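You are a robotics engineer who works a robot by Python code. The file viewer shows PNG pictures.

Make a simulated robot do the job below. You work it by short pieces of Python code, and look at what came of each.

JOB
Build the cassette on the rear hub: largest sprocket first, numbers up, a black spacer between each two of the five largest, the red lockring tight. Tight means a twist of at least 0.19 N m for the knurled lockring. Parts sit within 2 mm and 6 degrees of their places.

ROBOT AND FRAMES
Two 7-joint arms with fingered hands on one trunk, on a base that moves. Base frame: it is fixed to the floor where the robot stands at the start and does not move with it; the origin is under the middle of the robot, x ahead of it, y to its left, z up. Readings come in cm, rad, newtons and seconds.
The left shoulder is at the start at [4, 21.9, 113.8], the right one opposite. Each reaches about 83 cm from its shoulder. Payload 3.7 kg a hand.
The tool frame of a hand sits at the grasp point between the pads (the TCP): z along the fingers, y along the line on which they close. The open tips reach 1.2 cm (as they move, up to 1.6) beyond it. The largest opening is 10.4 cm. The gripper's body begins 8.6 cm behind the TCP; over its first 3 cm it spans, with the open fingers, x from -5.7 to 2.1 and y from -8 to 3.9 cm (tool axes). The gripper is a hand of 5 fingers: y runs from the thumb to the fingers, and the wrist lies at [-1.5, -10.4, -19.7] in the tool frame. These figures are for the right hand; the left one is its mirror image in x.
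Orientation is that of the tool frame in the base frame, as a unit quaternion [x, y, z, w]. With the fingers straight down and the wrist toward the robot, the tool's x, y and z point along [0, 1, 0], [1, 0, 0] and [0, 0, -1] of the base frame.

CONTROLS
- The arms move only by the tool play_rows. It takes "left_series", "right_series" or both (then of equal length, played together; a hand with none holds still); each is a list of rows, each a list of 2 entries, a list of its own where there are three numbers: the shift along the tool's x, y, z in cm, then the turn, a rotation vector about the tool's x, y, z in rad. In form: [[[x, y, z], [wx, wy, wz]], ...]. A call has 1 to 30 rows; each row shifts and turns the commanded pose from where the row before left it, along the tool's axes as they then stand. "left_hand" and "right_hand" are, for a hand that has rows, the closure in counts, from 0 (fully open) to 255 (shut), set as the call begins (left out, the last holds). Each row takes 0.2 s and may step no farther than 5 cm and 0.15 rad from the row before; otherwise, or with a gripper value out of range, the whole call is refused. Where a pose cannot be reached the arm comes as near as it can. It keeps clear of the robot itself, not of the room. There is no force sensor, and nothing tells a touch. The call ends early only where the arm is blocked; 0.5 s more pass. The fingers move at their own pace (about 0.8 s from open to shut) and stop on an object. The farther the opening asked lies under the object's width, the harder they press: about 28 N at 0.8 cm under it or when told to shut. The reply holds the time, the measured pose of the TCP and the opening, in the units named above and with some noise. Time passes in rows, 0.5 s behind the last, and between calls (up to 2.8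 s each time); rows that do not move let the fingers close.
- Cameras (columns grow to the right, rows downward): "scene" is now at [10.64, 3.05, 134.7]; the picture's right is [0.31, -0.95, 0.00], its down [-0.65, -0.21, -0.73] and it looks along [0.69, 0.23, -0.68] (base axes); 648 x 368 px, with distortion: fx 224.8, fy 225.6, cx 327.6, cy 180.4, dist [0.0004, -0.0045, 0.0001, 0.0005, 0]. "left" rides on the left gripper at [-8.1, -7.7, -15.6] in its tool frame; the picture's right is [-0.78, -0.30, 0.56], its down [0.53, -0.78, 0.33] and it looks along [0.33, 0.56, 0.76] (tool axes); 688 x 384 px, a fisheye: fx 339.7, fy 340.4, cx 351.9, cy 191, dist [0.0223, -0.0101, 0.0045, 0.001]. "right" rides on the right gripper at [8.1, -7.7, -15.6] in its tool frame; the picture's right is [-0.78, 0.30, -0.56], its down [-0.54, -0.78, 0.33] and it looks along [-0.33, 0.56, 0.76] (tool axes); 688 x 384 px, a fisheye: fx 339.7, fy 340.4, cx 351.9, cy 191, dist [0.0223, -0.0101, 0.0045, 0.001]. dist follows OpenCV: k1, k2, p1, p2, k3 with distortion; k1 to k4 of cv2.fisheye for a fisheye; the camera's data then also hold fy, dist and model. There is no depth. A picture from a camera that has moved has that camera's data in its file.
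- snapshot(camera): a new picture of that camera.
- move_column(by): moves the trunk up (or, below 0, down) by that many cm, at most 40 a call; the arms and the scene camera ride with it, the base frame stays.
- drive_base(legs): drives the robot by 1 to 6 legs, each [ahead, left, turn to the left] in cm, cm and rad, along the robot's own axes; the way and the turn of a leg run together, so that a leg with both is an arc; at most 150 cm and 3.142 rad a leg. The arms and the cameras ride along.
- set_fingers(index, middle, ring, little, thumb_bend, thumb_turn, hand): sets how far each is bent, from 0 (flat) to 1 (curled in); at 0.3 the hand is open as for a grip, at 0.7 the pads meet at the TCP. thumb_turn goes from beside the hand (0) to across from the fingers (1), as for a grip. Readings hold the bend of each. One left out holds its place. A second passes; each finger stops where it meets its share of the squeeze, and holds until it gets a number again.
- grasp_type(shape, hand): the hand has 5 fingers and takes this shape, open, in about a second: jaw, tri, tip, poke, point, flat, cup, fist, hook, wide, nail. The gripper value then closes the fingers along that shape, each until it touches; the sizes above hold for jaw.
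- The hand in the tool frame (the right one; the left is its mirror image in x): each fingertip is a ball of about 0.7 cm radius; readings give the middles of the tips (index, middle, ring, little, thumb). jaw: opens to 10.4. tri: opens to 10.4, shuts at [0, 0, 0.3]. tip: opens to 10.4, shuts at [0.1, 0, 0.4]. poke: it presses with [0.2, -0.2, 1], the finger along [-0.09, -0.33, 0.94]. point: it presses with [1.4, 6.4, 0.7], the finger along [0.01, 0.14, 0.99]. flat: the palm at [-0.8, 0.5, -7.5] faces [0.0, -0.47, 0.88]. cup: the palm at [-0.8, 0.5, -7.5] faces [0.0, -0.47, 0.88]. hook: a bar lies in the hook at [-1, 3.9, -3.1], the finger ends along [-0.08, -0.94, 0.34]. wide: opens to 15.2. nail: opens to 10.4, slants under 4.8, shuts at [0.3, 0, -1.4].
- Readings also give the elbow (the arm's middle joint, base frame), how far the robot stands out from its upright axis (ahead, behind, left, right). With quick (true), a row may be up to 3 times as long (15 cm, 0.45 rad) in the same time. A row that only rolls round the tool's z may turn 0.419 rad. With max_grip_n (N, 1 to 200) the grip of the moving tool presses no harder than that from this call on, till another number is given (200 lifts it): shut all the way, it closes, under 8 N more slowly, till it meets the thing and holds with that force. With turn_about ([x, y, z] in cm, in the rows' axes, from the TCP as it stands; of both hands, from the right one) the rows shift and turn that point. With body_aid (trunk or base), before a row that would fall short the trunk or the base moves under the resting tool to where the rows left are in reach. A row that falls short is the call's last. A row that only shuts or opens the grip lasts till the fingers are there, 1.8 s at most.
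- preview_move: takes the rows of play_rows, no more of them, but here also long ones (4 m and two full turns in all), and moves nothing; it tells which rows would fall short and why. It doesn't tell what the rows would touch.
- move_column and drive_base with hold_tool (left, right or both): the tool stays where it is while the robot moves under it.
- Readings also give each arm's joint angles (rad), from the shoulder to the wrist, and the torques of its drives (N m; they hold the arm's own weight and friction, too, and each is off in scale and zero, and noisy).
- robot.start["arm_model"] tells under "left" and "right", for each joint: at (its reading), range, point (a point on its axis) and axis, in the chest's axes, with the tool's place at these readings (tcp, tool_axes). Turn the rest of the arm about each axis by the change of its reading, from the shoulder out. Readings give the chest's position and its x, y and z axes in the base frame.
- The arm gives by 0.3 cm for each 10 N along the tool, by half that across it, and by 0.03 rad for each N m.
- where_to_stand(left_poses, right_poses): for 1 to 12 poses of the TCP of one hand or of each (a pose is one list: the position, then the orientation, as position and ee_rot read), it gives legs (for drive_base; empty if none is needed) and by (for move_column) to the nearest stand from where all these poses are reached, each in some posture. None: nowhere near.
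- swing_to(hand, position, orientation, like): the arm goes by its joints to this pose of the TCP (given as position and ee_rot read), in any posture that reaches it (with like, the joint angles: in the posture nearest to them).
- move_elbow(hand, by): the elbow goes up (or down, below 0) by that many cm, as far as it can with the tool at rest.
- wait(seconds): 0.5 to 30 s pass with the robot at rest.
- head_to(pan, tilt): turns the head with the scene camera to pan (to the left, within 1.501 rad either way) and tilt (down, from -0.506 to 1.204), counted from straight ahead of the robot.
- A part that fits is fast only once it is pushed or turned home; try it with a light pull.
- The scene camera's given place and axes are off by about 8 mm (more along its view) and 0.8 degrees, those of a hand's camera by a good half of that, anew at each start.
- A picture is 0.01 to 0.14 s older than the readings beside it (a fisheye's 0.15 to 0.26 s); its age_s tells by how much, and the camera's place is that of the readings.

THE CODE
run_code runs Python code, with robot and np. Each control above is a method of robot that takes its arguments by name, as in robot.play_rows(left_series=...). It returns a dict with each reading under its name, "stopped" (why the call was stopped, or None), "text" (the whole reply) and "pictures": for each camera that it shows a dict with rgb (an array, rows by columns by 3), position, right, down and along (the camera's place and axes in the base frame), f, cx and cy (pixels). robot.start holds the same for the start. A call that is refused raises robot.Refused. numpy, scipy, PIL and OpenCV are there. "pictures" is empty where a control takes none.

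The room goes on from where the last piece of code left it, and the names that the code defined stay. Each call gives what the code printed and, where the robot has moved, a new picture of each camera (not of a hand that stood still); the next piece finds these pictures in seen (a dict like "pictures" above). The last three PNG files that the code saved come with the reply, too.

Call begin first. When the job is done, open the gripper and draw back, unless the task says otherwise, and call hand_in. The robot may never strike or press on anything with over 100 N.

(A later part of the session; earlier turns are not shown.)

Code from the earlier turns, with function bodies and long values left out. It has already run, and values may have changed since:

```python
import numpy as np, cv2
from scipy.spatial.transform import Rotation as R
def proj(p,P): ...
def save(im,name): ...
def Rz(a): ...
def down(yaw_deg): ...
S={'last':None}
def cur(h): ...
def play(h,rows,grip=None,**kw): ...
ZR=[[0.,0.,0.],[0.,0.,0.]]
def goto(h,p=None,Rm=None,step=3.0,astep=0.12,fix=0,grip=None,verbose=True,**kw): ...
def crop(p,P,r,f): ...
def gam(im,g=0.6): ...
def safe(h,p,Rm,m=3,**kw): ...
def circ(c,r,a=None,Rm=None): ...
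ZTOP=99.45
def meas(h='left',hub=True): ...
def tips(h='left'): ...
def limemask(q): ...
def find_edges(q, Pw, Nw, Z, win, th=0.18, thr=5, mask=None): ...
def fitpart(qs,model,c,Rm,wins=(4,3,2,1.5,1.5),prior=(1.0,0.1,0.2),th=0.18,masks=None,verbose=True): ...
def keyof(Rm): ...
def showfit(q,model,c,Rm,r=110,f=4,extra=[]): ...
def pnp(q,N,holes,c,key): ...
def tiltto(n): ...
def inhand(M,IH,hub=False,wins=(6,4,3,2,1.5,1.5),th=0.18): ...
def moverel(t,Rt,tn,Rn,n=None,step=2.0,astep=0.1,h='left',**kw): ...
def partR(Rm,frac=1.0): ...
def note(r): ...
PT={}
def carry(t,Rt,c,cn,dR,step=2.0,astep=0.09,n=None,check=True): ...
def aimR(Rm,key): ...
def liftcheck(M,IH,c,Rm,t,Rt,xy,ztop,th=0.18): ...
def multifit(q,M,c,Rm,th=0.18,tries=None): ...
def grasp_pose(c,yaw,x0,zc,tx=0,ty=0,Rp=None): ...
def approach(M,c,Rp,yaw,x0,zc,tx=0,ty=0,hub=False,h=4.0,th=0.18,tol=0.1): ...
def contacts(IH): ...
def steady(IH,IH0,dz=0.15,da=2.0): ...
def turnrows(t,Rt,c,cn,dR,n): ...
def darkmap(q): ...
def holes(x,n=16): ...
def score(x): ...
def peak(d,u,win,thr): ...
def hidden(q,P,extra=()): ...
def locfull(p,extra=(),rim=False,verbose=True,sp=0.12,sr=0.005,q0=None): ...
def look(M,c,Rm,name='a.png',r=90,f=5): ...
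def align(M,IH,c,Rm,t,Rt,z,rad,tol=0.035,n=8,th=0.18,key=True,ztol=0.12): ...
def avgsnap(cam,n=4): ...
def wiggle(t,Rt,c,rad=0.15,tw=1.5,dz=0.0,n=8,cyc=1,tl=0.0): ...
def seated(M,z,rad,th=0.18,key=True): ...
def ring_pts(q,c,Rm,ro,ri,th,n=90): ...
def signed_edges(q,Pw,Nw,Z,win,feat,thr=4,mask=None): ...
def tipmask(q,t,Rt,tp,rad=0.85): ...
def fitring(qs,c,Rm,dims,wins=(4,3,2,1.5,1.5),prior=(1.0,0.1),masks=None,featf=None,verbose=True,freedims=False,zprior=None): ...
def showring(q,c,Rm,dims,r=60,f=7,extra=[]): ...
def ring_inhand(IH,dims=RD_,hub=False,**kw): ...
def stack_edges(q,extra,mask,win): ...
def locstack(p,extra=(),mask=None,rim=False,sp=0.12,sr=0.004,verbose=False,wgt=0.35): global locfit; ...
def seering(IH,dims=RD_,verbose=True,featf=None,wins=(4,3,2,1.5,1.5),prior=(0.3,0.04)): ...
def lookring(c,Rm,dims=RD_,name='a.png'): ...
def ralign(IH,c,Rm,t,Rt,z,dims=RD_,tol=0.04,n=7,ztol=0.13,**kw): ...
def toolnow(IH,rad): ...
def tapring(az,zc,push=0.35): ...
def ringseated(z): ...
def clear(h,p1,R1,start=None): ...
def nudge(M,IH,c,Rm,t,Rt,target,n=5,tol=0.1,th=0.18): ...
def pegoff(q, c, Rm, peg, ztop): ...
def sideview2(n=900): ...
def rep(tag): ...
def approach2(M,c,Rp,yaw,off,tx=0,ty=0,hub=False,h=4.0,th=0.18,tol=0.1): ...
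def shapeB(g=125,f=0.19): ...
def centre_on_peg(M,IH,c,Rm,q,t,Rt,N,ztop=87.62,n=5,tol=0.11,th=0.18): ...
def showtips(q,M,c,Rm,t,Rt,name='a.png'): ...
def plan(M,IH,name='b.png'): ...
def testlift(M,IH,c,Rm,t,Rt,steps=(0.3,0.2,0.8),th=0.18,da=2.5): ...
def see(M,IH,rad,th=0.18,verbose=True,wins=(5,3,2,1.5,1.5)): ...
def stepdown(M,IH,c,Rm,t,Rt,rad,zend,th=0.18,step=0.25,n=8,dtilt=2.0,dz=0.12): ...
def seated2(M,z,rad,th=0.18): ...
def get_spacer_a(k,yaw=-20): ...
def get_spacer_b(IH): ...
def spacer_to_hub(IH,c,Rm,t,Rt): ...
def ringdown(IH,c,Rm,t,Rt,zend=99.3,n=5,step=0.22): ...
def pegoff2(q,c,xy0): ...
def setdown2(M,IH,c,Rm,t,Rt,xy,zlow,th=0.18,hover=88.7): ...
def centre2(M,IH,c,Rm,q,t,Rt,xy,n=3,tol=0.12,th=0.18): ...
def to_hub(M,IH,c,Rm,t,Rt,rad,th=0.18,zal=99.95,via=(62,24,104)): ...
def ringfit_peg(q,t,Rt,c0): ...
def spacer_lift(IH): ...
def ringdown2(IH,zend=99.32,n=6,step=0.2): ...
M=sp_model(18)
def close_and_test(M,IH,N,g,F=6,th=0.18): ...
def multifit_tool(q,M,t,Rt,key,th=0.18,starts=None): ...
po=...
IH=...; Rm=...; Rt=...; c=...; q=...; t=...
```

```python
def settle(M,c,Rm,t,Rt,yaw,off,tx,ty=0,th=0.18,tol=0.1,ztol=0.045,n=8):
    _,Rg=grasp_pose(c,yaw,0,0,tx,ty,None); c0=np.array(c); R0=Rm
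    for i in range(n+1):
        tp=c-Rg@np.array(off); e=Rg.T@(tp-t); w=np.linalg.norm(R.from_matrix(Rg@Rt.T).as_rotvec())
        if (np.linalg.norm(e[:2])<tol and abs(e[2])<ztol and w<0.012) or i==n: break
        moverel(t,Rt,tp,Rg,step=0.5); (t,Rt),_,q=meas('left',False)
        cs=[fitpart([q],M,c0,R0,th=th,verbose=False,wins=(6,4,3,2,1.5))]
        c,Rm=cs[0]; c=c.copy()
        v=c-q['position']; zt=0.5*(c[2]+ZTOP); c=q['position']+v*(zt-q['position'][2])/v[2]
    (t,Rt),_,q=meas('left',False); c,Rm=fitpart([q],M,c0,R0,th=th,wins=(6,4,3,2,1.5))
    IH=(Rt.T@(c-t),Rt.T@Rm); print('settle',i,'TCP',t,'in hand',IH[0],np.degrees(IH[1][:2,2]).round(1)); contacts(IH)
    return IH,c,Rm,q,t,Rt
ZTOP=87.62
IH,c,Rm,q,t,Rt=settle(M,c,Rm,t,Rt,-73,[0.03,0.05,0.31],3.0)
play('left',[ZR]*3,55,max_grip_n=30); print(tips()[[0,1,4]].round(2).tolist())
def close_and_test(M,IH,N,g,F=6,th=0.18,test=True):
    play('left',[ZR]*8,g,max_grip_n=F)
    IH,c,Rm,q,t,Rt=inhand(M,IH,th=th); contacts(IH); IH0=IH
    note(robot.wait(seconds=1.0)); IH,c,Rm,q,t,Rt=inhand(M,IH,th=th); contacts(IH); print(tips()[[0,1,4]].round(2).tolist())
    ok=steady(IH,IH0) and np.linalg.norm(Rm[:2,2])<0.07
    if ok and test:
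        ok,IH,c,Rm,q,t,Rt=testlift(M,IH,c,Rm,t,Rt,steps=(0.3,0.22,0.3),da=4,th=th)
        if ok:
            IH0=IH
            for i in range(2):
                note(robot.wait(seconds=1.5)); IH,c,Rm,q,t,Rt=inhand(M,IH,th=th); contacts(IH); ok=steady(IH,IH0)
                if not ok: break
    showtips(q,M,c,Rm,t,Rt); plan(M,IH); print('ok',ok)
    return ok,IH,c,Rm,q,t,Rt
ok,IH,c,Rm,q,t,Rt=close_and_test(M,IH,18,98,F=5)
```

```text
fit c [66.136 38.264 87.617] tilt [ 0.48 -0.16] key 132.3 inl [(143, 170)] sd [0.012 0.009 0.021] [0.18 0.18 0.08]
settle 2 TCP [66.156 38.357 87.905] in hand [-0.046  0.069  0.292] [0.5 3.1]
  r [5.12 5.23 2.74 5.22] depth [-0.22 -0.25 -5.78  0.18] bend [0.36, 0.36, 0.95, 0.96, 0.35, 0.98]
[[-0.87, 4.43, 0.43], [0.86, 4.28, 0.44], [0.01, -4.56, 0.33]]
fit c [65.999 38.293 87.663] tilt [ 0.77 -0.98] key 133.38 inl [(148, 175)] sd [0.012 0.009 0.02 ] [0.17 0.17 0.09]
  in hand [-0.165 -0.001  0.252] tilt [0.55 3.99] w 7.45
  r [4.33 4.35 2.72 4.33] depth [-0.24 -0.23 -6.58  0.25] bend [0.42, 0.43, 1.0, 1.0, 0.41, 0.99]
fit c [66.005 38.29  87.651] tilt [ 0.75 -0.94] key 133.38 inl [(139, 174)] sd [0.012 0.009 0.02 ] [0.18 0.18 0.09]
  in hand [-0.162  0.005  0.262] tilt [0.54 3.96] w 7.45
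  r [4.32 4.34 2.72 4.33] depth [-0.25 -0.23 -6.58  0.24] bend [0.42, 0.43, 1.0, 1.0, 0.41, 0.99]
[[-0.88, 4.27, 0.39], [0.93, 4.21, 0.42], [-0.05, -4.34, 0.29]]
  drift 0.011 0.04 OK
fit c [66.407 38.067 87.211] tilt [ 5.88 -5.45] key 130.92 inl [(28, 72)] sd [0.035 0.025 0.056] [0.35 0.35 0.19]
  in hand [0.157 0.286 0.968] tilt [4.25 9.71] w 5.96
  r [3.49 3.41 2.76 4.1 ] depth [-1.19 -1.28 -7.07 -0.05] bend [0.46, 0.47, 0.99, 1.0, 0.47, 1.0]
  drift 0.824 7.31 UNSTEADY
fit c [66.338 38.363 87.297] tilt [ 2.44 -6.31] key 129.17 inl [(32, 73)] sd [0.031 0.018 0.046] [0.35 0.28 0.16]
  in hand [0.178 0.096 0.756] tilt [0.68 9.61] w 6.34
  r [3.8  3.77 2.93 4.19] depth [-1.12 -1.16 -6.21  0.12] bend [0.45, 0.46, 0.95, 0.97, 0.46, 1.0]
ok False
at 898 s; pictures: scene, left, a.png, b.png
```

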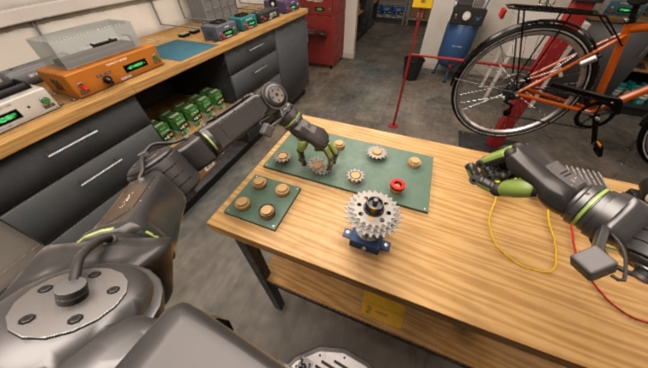

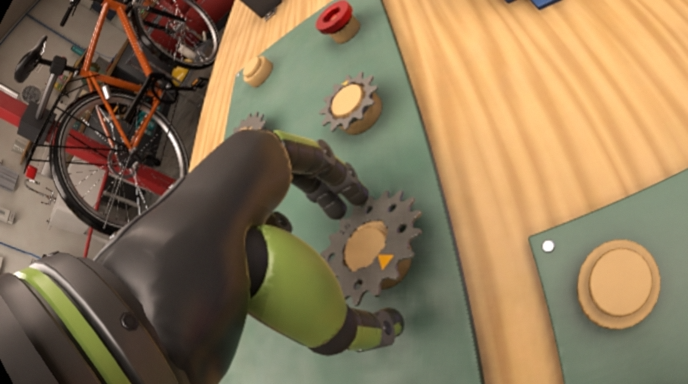

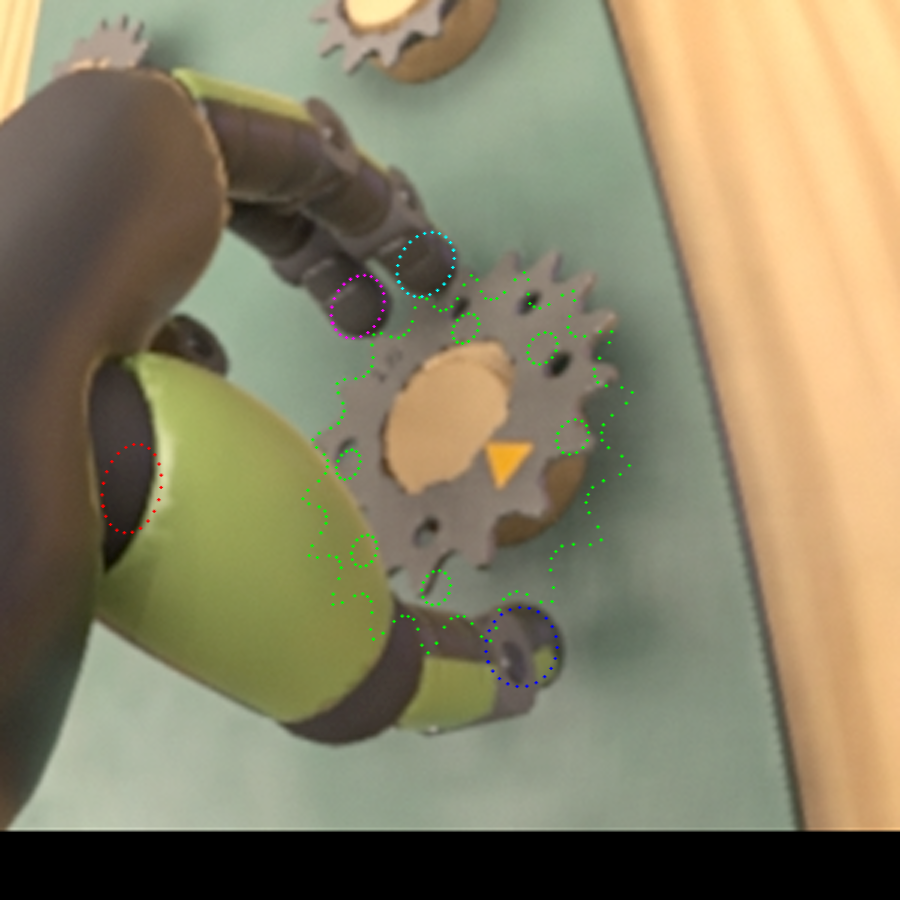

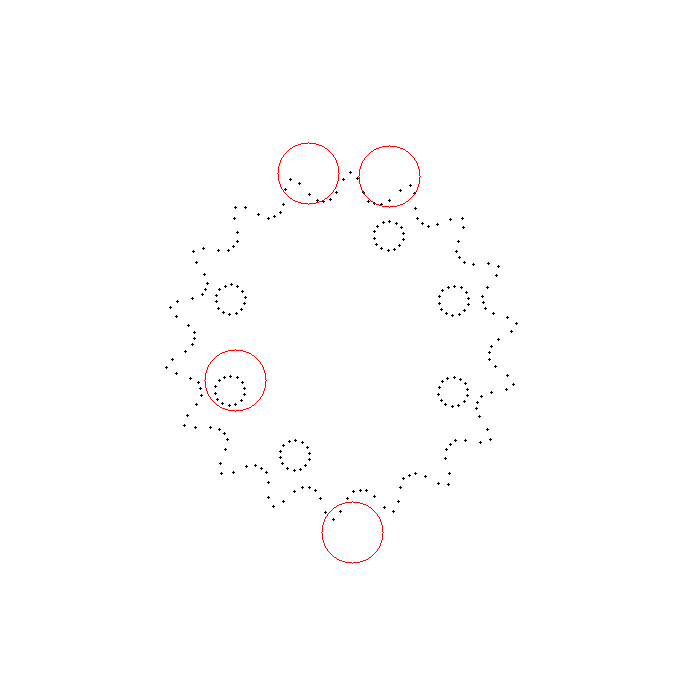

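```python
(t,Rt),_,q=meas('left',False)
st=[((x,y,z),(ax,ay)) for x,y,z in ((0.2,0.5,0.3),(0.3,0.9,0.3),(0.2,0.6,0.0)) for ax,ay in ((5,15),(10,20),(0,20),(12,12))]
IH,c,Rm=multifit_tool(q,M,t,Rt,133,starts=st); contacts(IH); print(pegoff2(q,c,PT[18][:2]))
showtips(q,M,c,Rm,t,Rt)
P=c+M[0]@Rm.T; print('lowest tooth z',P[:,2].min())
```

```text
fit c [65.904 38.229 88.357] tilt [ 11.58 -12.79] key 134.49 inl [(33, 89)] sd [0.028 0.018 0.042] [0.24 0.29 0.17]
  in hand [-0.273  0.152 -0.307] [ 7.5 18.3]
  r [3.78 3.93 3.3  3.83] depth [-0.59 -0.86 -5.12  1.76] bend [0.45, 0.46, 0.95, 0.97, 0.46, 1.0]
(array([-0.093,  0.125]), array([65.997, 38.103, 88.   ]), 47)
lowest tooth z 87.177942871183
at 898 s; pictures: a.png
```

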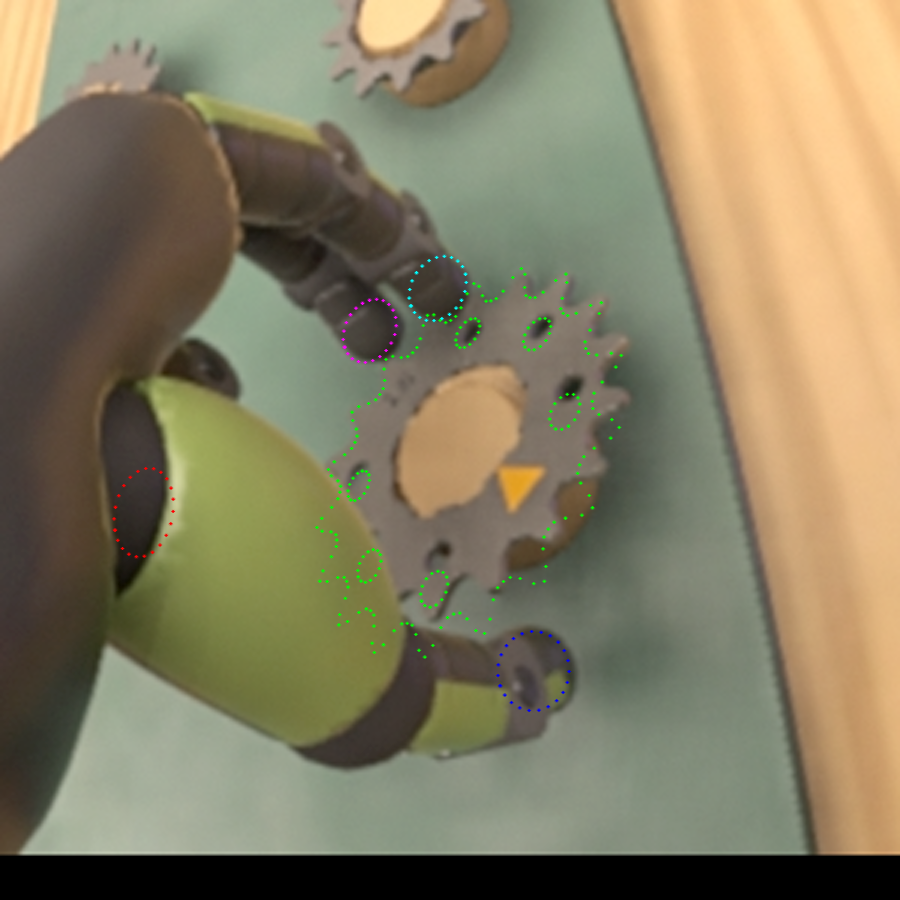

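```python
play('left',[ZR]*4,10,max_grip_n=30)
p,Rc=cur('left'); goto('left',p+[0,0,3],Rc,step=1.0,verbose=False)
p,Rc=cur('left'); goto('left',p+Rc@[2.0,0,0]+[0,0,1],Rc,step=1.0,verbose=False)
(t,Rt),_,q=meas('left',False)
im,off=crop(q,PT[18],90,5); save(gam(im,0.8),'a.png'); print(off)
```

```text
(331, 161)
at 901 s; pictures: scene, left, a.png
```

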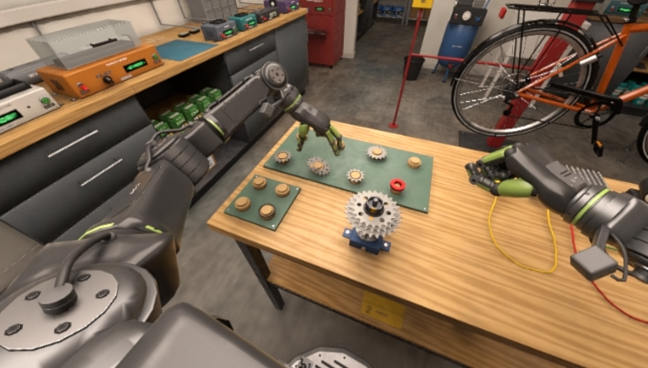

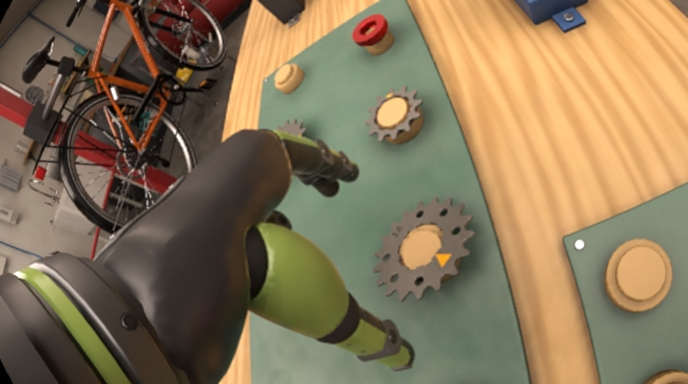

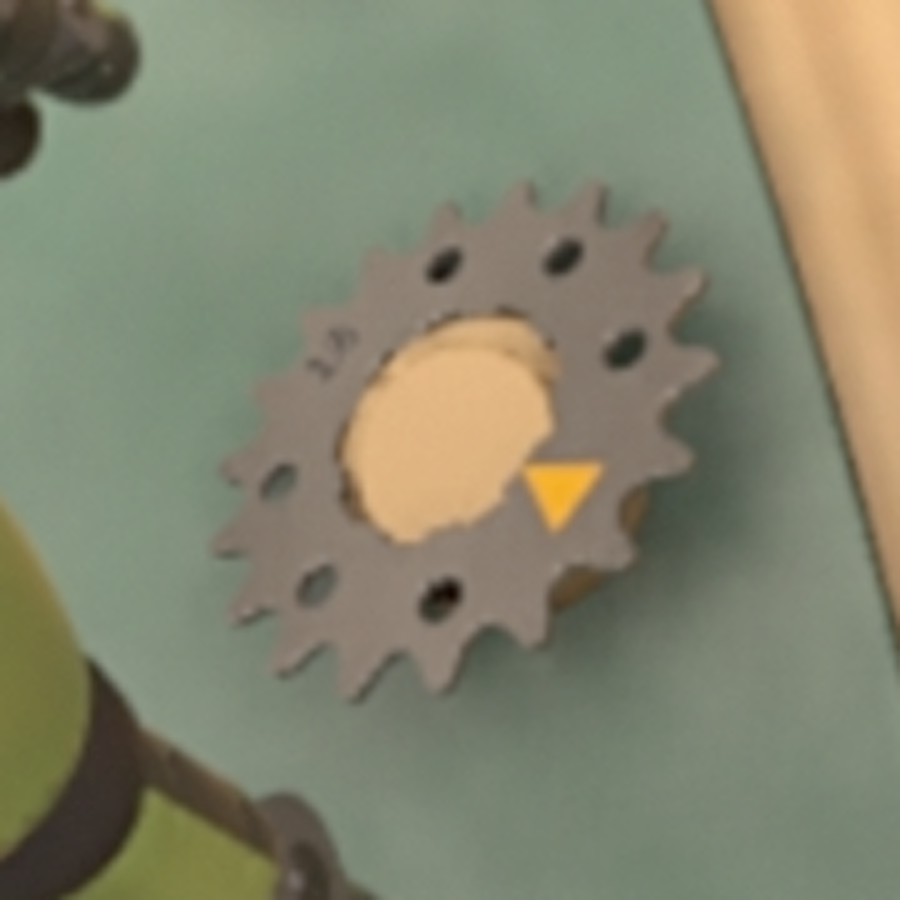

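```python
H={45:(625,348),90:(563,257),135:(443,265),-45:(440,598),-90:(316,585),-135:(280,482)}
H={k:(np.array(v)+.5)/5-.5+off for k,v in H.items()}
c,Rm=pnp(q,18,H,np.r_[PT[18][:2],87.9],133); print(c,np.degrees(Rm[:2,2]),keyof(Rm))
c,Rm=fitpart([q],M,c,Rm); print('off peg',c[:2]-PT[18][:2], np.linalg.norm(c[:2]-PT[18][:2]),'dir',np.degrees(np.arctan2(*(c[:2]-PT[18][:2])[::-1])))
P=c+M[0]@Rm.T; print('lowest tooth z',P[:,2].min(),'highest',P[:,2].max(),'downhill az',np.degrees(np.arctan2(Rm[1,2],Rm[0,2])),'tilt',np.degrees(np.arccos(Rm[2,2])))
save(showfit(q,M,c,Rm,r=90,f=5,extra=[circ(PT[18],1.4),circ(PT[18]-[0,0,.56],2.0)]),'a.png')
```

```text
[66.206 37.641 87.749] [  8.017 -18.566] 140.01735673632862
fit c [66.221 37.632 87.766] tilt [  8.13 -18.4 ] key 140.02 inl [(142, 183)] sd [0.015 0.013 0.035] [0.2 0.2 0.1]
off peg [ 0.219 -0.541] 0.583891466014603 dir -67.95952210820006
lowest tooth z 86.39010758761427 highest 89.1418892013827 downhill az -66.15647080648843 tilt 20.549713164361854
at 901 s; pictures: a.png
```

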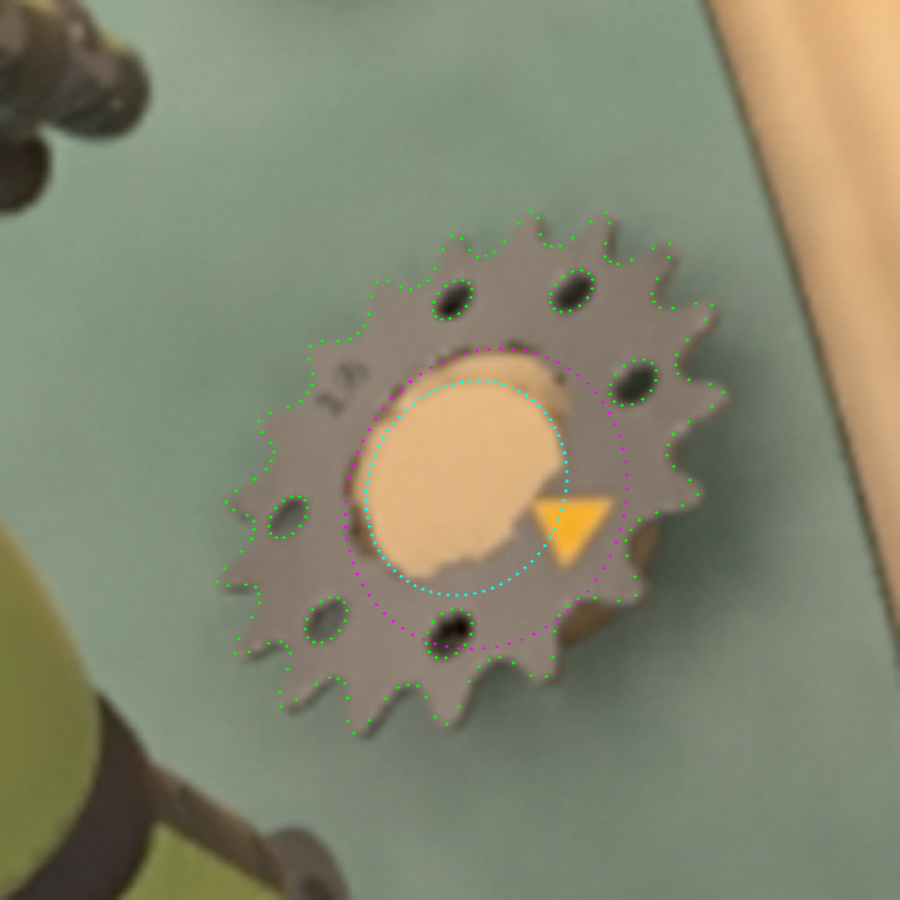

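```python
play('left',[ZR]*4,30,max_grip_n=30)
p,Rc=cur('left'); goto('left',p+[0,0,2],Rc,verbose=False)
assert safe('left',[66.3,37.5,94],down(-25),m=1.0) is not None
assert safe('left',[66.5,37,94],down(24),m=1.0) is not None
IH,c,Rm,q,t,Rt=approach2(M,c,Rm,24,[0.0,0.05,0.2],1.5,0); contacts(IH); print(tips().round(2).tolist(), S['last']['left_joint angles'])
showtips(q,M,c,Rm,t,Rt)
```

```text
left at [66.29 37.49 94.05] err [-0.01 -0.01  0.05] [-0.008  0.002  0.002] q [ 1.098  1.033 -0.925  1.688  1.288 -1.178  0.119] w 9.29
left at [66.54 37.07 93.79] err [ 0.04  0.07 -0.21] [0.004 0.002 0.001] q [ 1.148  0.89  -1.011  1.827  0.754 -1.609  1.15 ] w 9.29
approach 1 part [66.149 37.659 87.812] 140.5 in hand [-0.041  0.043  0.18 ] [0.4 1.9]
  r [5.31 5.26 2.7  5.4 ] depth [-0.02 -0.08 -5.82  0.24] bend [0.35, 0.35, 0.95, 0.96, 0.34, 0.98]
[[-0.91, 5.28, 0.42], [0.84, 5.23, 0.37], [2.54, -0.68, -5.56], [3.67, -0.79, -6.13], [-0.02, -5.36, 0.33]] [1.173, 0.74, -1.244, 1.717, 0.538, -1.754, 1.105]
at 912 s; pictures: scene, left, a.png
```

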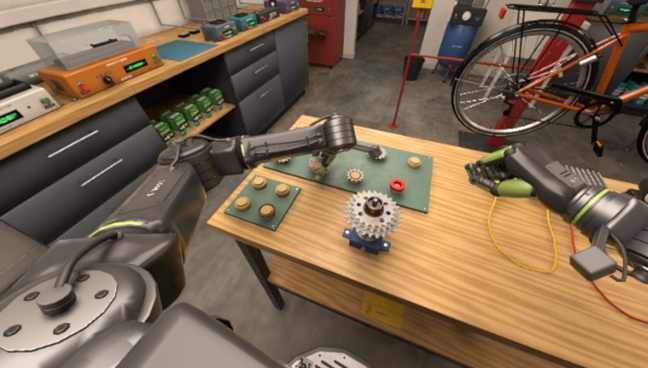

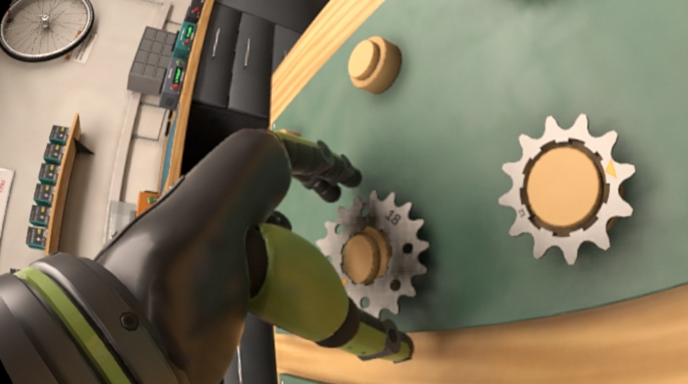

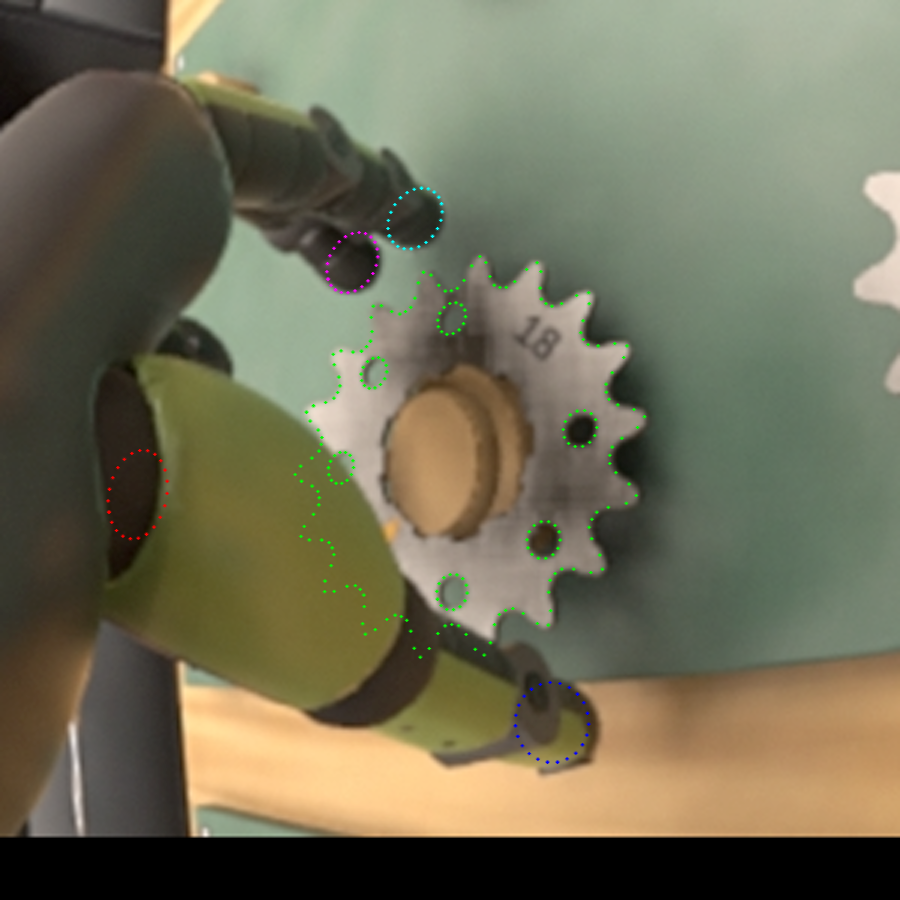

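```python
play('left',[ZR]*9,100,max_grip_n=5)
IH0=IH
IH,c,Rm,q,t,Rt=inhand(M,IH); contacts(IH); print(tips()[[0,1,4]].round(2).tolist())
note(robot.wait(seconds=1.0)); IH,c,Rm,q,t,Rt=inhand(M,IH); contacts(IH); print(tips()[[0,1,4]].round(2).tolist())
showtips(q,M,c,Rm,t,Rt); plan(M,IH)
```

```text
fit c [66.162 37.607 87.88 ] tilt [  9.53 -19.34] key 140.42 inl [(150, 170)] sd [0.004 0.019 0.017] [0.16 0.18 0.11]
  in hand [ 0.04  -0.013  0.08 ] tilt [-1.79  2.24] w 7.01
  r [4.34 4.29 2.78 4.29] depth [-0.01  0.09 -6.48  0.31] bend [0.43, 0.43, 1.0, 1.0, 0.43, 0.99]
[[-0.81, 4.23, 0.35], [0.9, 4.18, 0.4], [-0.01, -4.31, 0.31]]
fit c [66.155 37.616 87.878] tilt [  9.16 -19.3 ] key 140.12 inl [(151, 170)] sd [0.004 0.02  0.017] [0.16 0.18 0.11]
  in hand [ 0.051 -0.016  0.089] tilt [-1.6   1.93] w 7.28
  r [4.34 4.29 2.74 4.35] depth [ 0.    0.1  -6.51  0.31] bend [0.43, 0.43, 1.0, 1.0, 0.41, 0.99]
[[-0.81, 4.23, 0.35], [0.9, 4.18, 0.4], [0.02, -4.38, 0.34]]
at 916 s; pictures: scene, left, a.png, b.png
```

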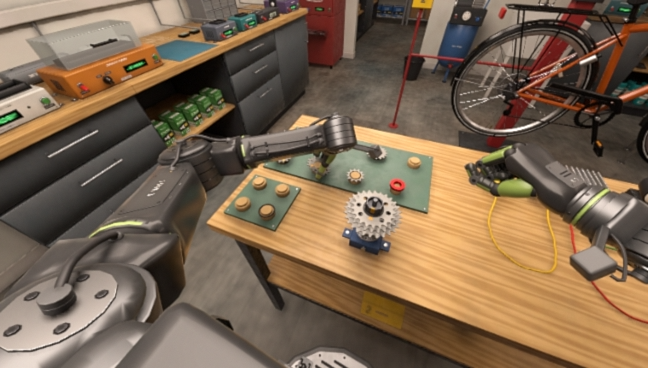

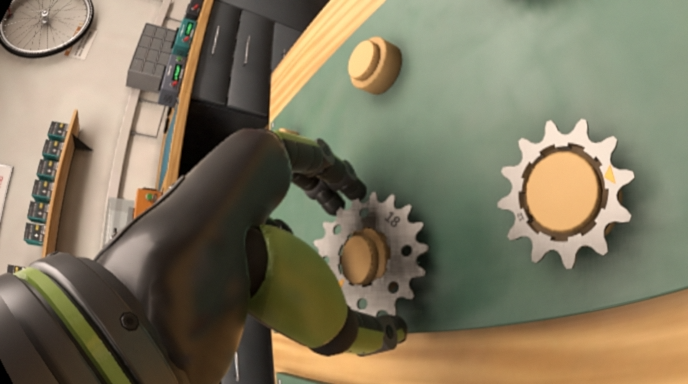

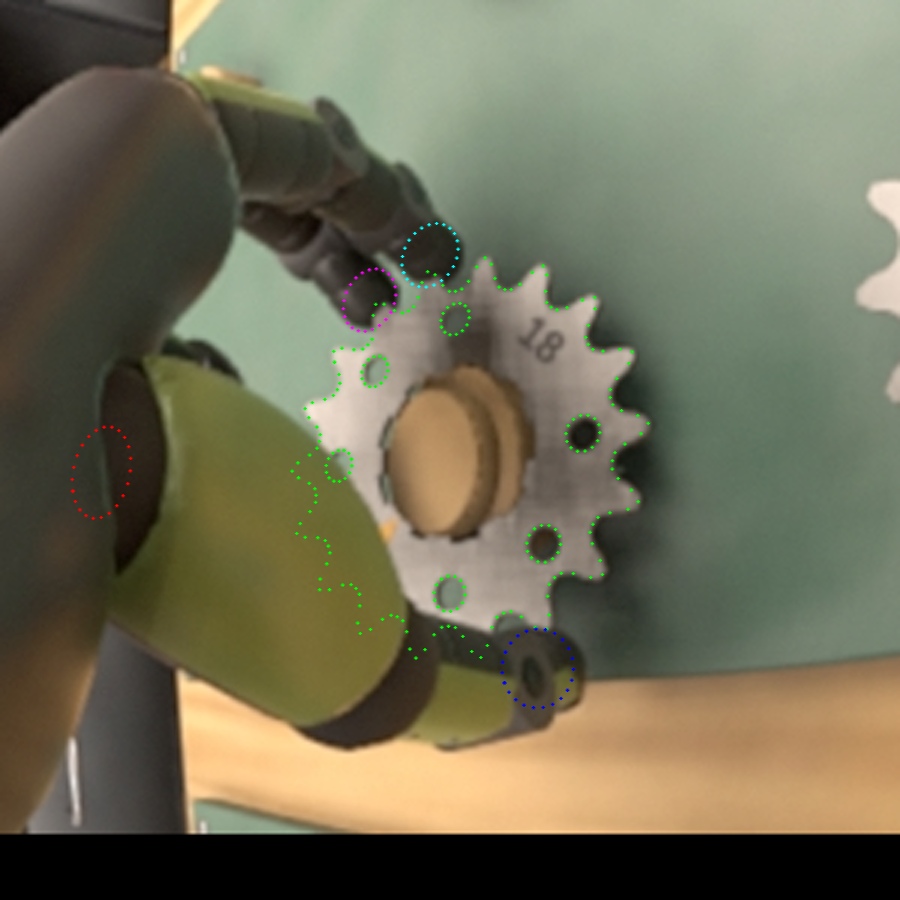

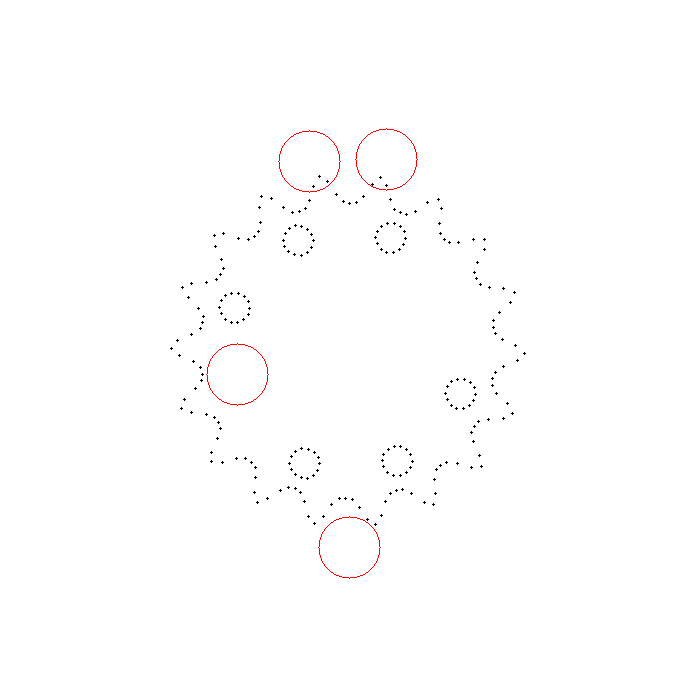

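```python
IH0=IH
carry(t,Rt,c,c+[0,0,0.35],np.eye(3),n=3); IH,c,Rm,q,t,Rt=inhand(M,IH); contacts(IH); ok=steady(IH,IH0,da=4)
if ok:
    carry(t,Rt,c,np.r_[(PT[18][:2]+c[:2])/2,88.45],partR(Rm,0.5),n=4); IH,c,Rm,q,t,Rt=inhand(M,IH); contacts(IH); ok=steady(IH,IH0,dz=0.2,da=5)
if ok:
    carry(t,Rt,c,np.r_[PT[18][:2],88.5],Rz(np.radians(15))@partR(Rm),n=5); IH,c,Rm,q,t,Rt=inhand(M,IH); contacts(IH); ok=steady(IH,IH0,dz=0.2,da=5)
showtips(q,M,c,Rm,t,Rt)
```

```text
fit c [66.104 37.58  88.08 ] tilt [  8.73 -19.19] key 139.76 inl [(145, 170)] sd [0.004 0.02  0.017] [0.16 0.19 0.12]
  in hand [ 0.069 -0.01   0.128] tilt [-1.31  1.59] w 7.33
  r [4.34 4.28 2.68 4.36] depth [-0.01  0.08 -6.56  0.24] bend [0.43, 0.43, 1.0, 1.0, 0.41, 0.99]
  drift 0.043 0.54 OK
fit c [66.063 37.98  88.445] tilt [ 4.81 -9.73] key 138.4 inl [(126, 166)] sd [0.007 0.021 0.027] [0.18 0.26 0.1 ]
  in hand [ 0.075 -0.005  0.136] tilt [-1.13  1.58] w 7.16
  r [4.33 4.27 2.66 4.37] depth [-0.01  0.07 -6.58  0.23] bend [0.43, 0.43, 1.0, 1.0, 0.42, 0.99]
  drift 0.054 0.64 OK
fit c [66.078 38.159 88.575] tilt [-0.13 -0.15] key 153.41 inl [(113, 140)] sd [0.007 0.019 0.03 ] [0.24 0.3  0.11]
  in hand [0.091 0.037 0.205] tilt [-1.39  1.43] w 7.15
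  r [4.29 4.22 2.68 4.41] depth [-0.07  0.02 -6.64  0.15] bend [0.43, 0.43, 1.0, 1.0, 0.42, 0.99]
  drift 0.134 0.57 OK
at 919 s; pictures: scene, left, a.png
```

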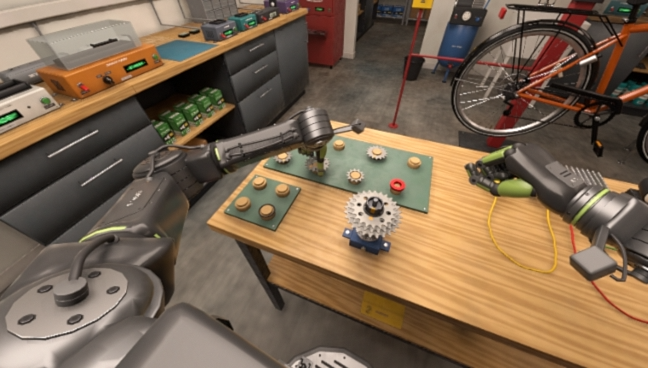

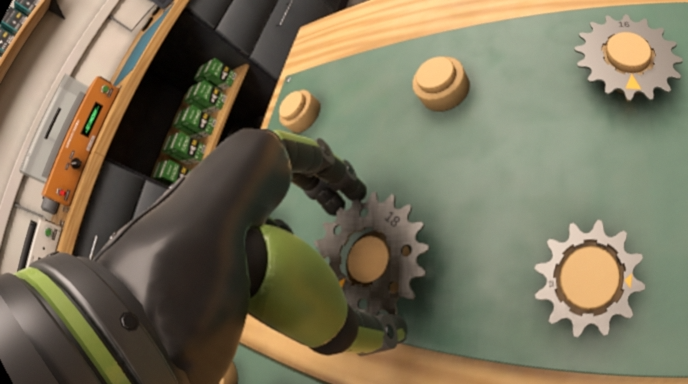

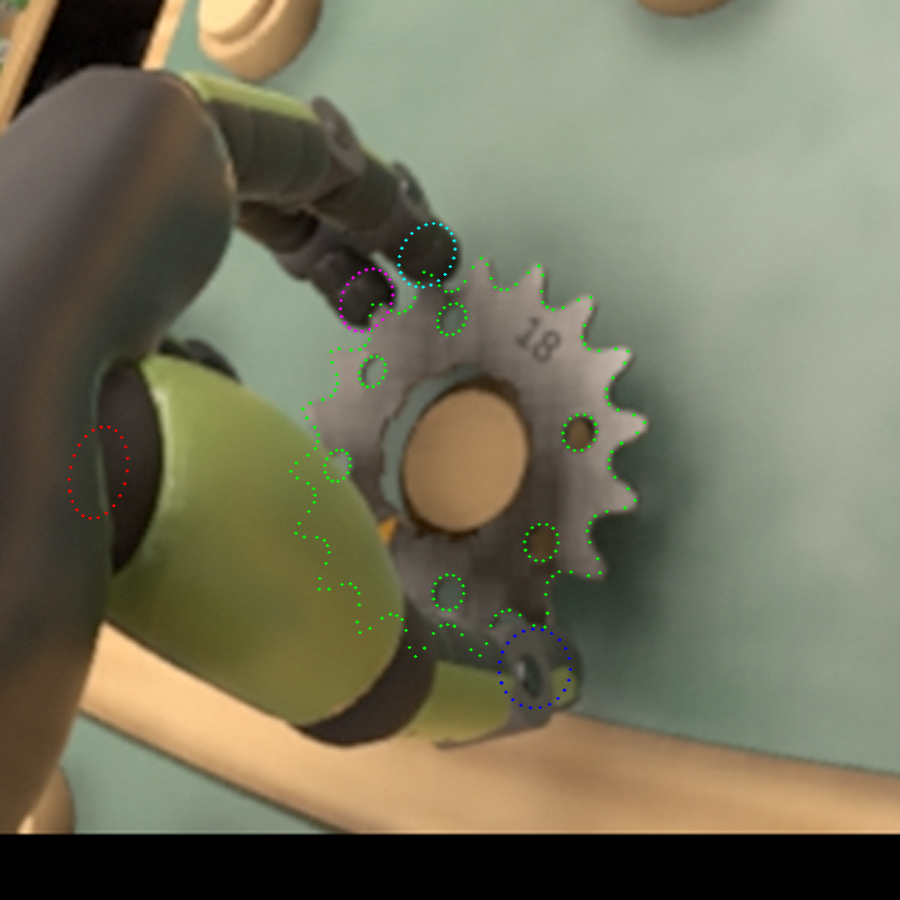

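```python
for i in range(3):
    carry(t,Rt,c,np.r_[PT[18][:2],max(87.72,c[2]-0.45)],np.eye(3),n=2); IH,c,Rm,q,t,Rt=inhand(M,IH)
    if c[2]<87.82: break
po,pg,n=pegoff2(q,c,PT[18][:2]); print(po); contacts(IH)
if c[2]<87.85 and np.linalg.norm(Rm[:2,2])<0.08:
    play('left',[ZR]*5,30,max_grip_n=30)
    (t,Rt),_,q=meas('left',False); c,Rm=multifit(q,M,np.r_[PT[18][:2],87.62],Rz(np.radians(keyof(Rm))))
    if np.linalg.norm(Rm[:2,2])<0.03:
        p,Rc=cur('left'); goto('left',p+[0,0,4],Rc,step=1.2,verbose=False)
        Rm=Rz(np.radians(keyof(Rm))); c[2]=87.62
        assert safe('left',[66,38,92],down(-55),m=0.3) is not None
        IH,c,Rm,q,t,Rt=approach2(M,c,Rm,-55,[0.03,0.0,0.18],1.7,0)
        IH,c,Rm,q,t,Rt=settle(M,c,Rm,t,Rt,-55,[0.03,0.0,0.18],1.7); print(pegoff2(q,c,PT[18][:2]))
showtips(q,M,c,Rm,t,Rt)
```

```text
fit c [66.024 38.137 88.248] tilt [0.04 0.  ] key 153.37 inl [(114, 144)] sd [0.008 0.022 0.034] [0.27 0.29 0.11]
  in hand [0.074 0.021 0.156] tilt [-1.37  1.75] w 7.15
fit c [65.933 38.231 87.79 ] tilt [ 0.01 -0.13] key 153.48 inl [(109, 140)] sd [0.007 0.019 0.031] [0.25 0.3  0.11]
  in hand [0.084 0.037 0.19 ] tilt [-1.43  1.65] w 7.15
[-0.085  0.073]
  r [4.29 4.23 2.69 4.41] depth [-0.07  0.02 -6.62  0.19] bend [0.43, 0.43, 1.0, 1.0, 0.42, 0.99]
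fit c [65.888 38.184 87.561] tilt [-0.07  0.  ] key 153.27 inl [(119, 150)] sd [0.008 0.021 0.035] [0.27 0.29 0.11]
left at [66.2  37.93 91.94] err [ 0.2  -0.07 -0.06] [ 0.002 -0.006 -0.003] q [ 1.122  0.977 -0.944  1.438  1.662 -1.237 -0.639] w 9.29
approach 0 part [65.904 38.121 87.616] 153.3 in hand [ 0.038 -0.022  0.145] [0.1 2.3]
fit c [65.903 38.123 87.617] tilt [ 0.24 -0.33] key 153.35 inl [(139, 160)] sd [0.014 0.005 0.021] [0.19 0.15 0.08]
settle 0 TCP [65.882 38.086 87.763] in hand [ 0.038 -0.023  0.146] [0.1 2.4]
  r [5.48 5.42 2.56 5.33] depth [-0.05 -0.05 -5.83  0.3 ] bend [0.35, 0.35, 0.95, 0.96, 0.34, 0.98]
(array([-0.062, -0.026]), array([65.965, 38.148, 88.   ]), 57)
at 930 s; pictures: scene, left, a.png
```

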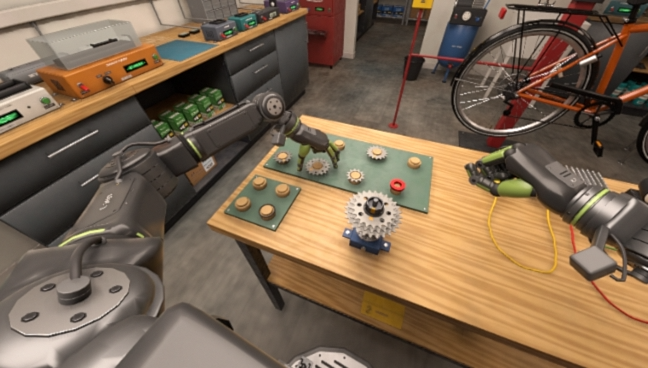

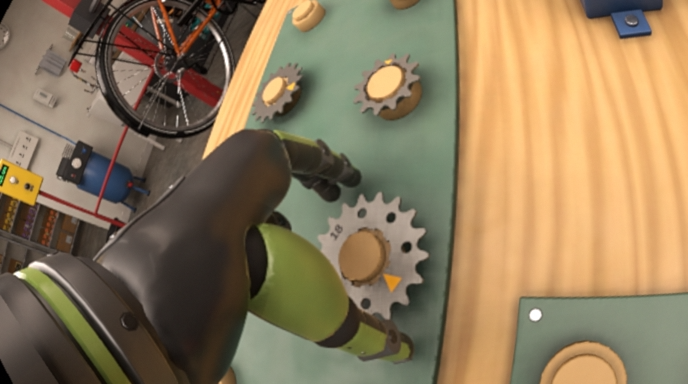

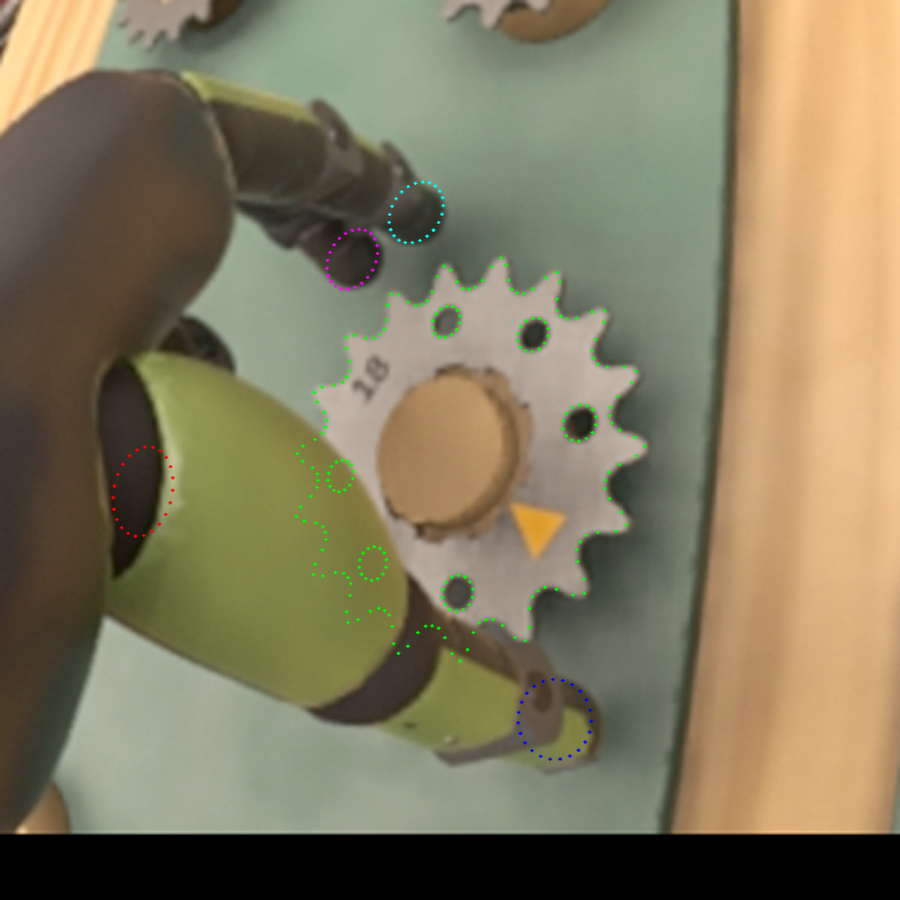

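```python
def close_and_test(M,IH,N,g,F=5,th=0.18,test=True,dr=(-0.13,0.25)):
    play('left',[ZR]*9,g,max_grip_n=F)
    IH,c,Rm,q,t,Rt=inhand(M,IH,th=th); contacts(IH); IH0=IH
    note(robot.wait(seconds=1.0)); IH,c,Rm,q,t,Rt=inhand(M,IH,th=th); contacts(IH); print(tips()[[0,1,4]].round(2).tolist())
    d=(-((tips()-IH[0])@IH[1])[:2,2]-0.09).mean()
    ok=steady(IH,IH0) and np.linalg.norm(Rm[:2,2])<0.07 and dr[0]<d<dr[1]
    if ok and test:
        IH,c,Rm,q,t,Rt=centre2(M,IH,c,Rm,q,t,Rt,PT[N][:2],n=2,tol=0.13,th=th)
        ok,IH,c,Rm,q,t,Rt=testlift(M,IH,c,Rm,t,Rt,steps=(0.25,0.25,0.35),da=4,th=th)
        if ok:
            IH0=IH
            for i in range(2):
                note(robot.wait(seconds=1.5)); IH,c,Rm,q,t,Rt=inhand(M,IH,th=th); contacts(IH); ok=steady(IH,IH0)
                if not ok: break
    showtips(q,M,c,Rm,t,Rt); print('ok',ok)
    return ok,IH,c,Rm,q,t,Rt
ok,IH,c,Rm,q,t,Rt=close_and_test(M,IH,18,100,F=5)
```

```text
fit c [65.921 38.144 87.688] tilt [ 1.92 -0.44] key 153.5 inl [(137, 164)] sd [0.016 0.005 0.024] [0.17 0.15 0.08]
  in hand [ 0.064 -0.027  0.007] tilt [1.42 3.39] w 7.12
  r [4.34 4.28 2.46 4.34] depth [ 0.08  0.01 -6.45  0.5 ] bend [0.43, 0.43, 1.0, 1.0, 0.42, 0.99]
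fit c [65.918 38.143 87.693] tilt [ 1.93 -0.37] key 153.49 inl [(138, 161)] sd [0.015 0.005 0.023] [0.17 0.15 0.08]
  in hand [ 0.063 -0.031  0.   ] tilt [1.47 3.34] w 7.12
  r [4.34 4.29 2.45 4.33] depth [ 0.09  0.02 -6.45  0.51] bend [0.43, 0.43, 1.0, 1.0, 0.42, 0.99]
[[-0.79, 4.21, 0.41], [0.95, 4.15, 0.38], [-0.05, -4.39, 0.34]]
  drift 0.008 0.07 OK
plate-peg [-0.057 -0.025] 58
fit c [65.94  38.14  87.841] tilt [ 2.27 -0.25] key 153.53 inl [(136, 163)] sd [0.016 0.005 0.023] [0.18 0.15 0.08]
  in hand [ 0.071 -0.024  0.024] tilt [1.87 3.43] w 7.1
  r [4.33 4.28 2.41 4.34] depth [ 0.07 -0.01 -6.48  0.49] bend [0.43, 0.43, 1.0, 1.0, 0.42, 0.99]
  drift 0.026 0.41 OK
fit c [65.961 38.026 88.143] tilt [ 2.53 -0.21] key 153.87 inl [(147, 165)] sd [0.014 0.005 0.021] [0.17 0.14 0.08]
  in hand [ 0.041 -0.01  -0.002] tilt [1.99 3.6 ] w 6.99
  r [4.32 4.27 2.3  4.39] depth [ 0.08 -0.   -6.51  0.47] bend [0.43, 0.43, 1.0, 1.0, 0.44, 0.99]
  drift 0.03 0.73 OK
fit c [66.006 38.085 88.432] tilt [ 2.73 -0.39] key 153.31 inl [(150, 165)] sd [0.014 0.005 0.02 ] [0.17 0.14 0.08]
  in hand [0.1   0.015 0.019] tilt [2.   3.85] w 6.95
  r [4.3  4.37 2.26 4.48] depth [ 0.05 -0.05 -6.52  0.5 ] bend [0.43, 0.43, 1.0, 1.0, 0.44, 0.99]
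  drift 0.061 0.75 OK
fit c [65.981 38.068 88.388] tilt [ 0.3  -0.54] key 153.6 inl [(144, 163)] sd [0.014 0.005 0.021] [0.18 0.16 0.08]
  in hand [0.069 0.018 0.059] tilt [-0.07  2.57] w 7.18
  r [4.29 4.37 2.46 4.49] depth [ 0.07  0.04 -6.5   0.35] bend [0.43, 0.43, 1.0, 1.0, 0.42, 0.99]
  drift 0.051 2.45 UNSTEADY
ok False
at 939 s; pictures: scene, left, a.png
```

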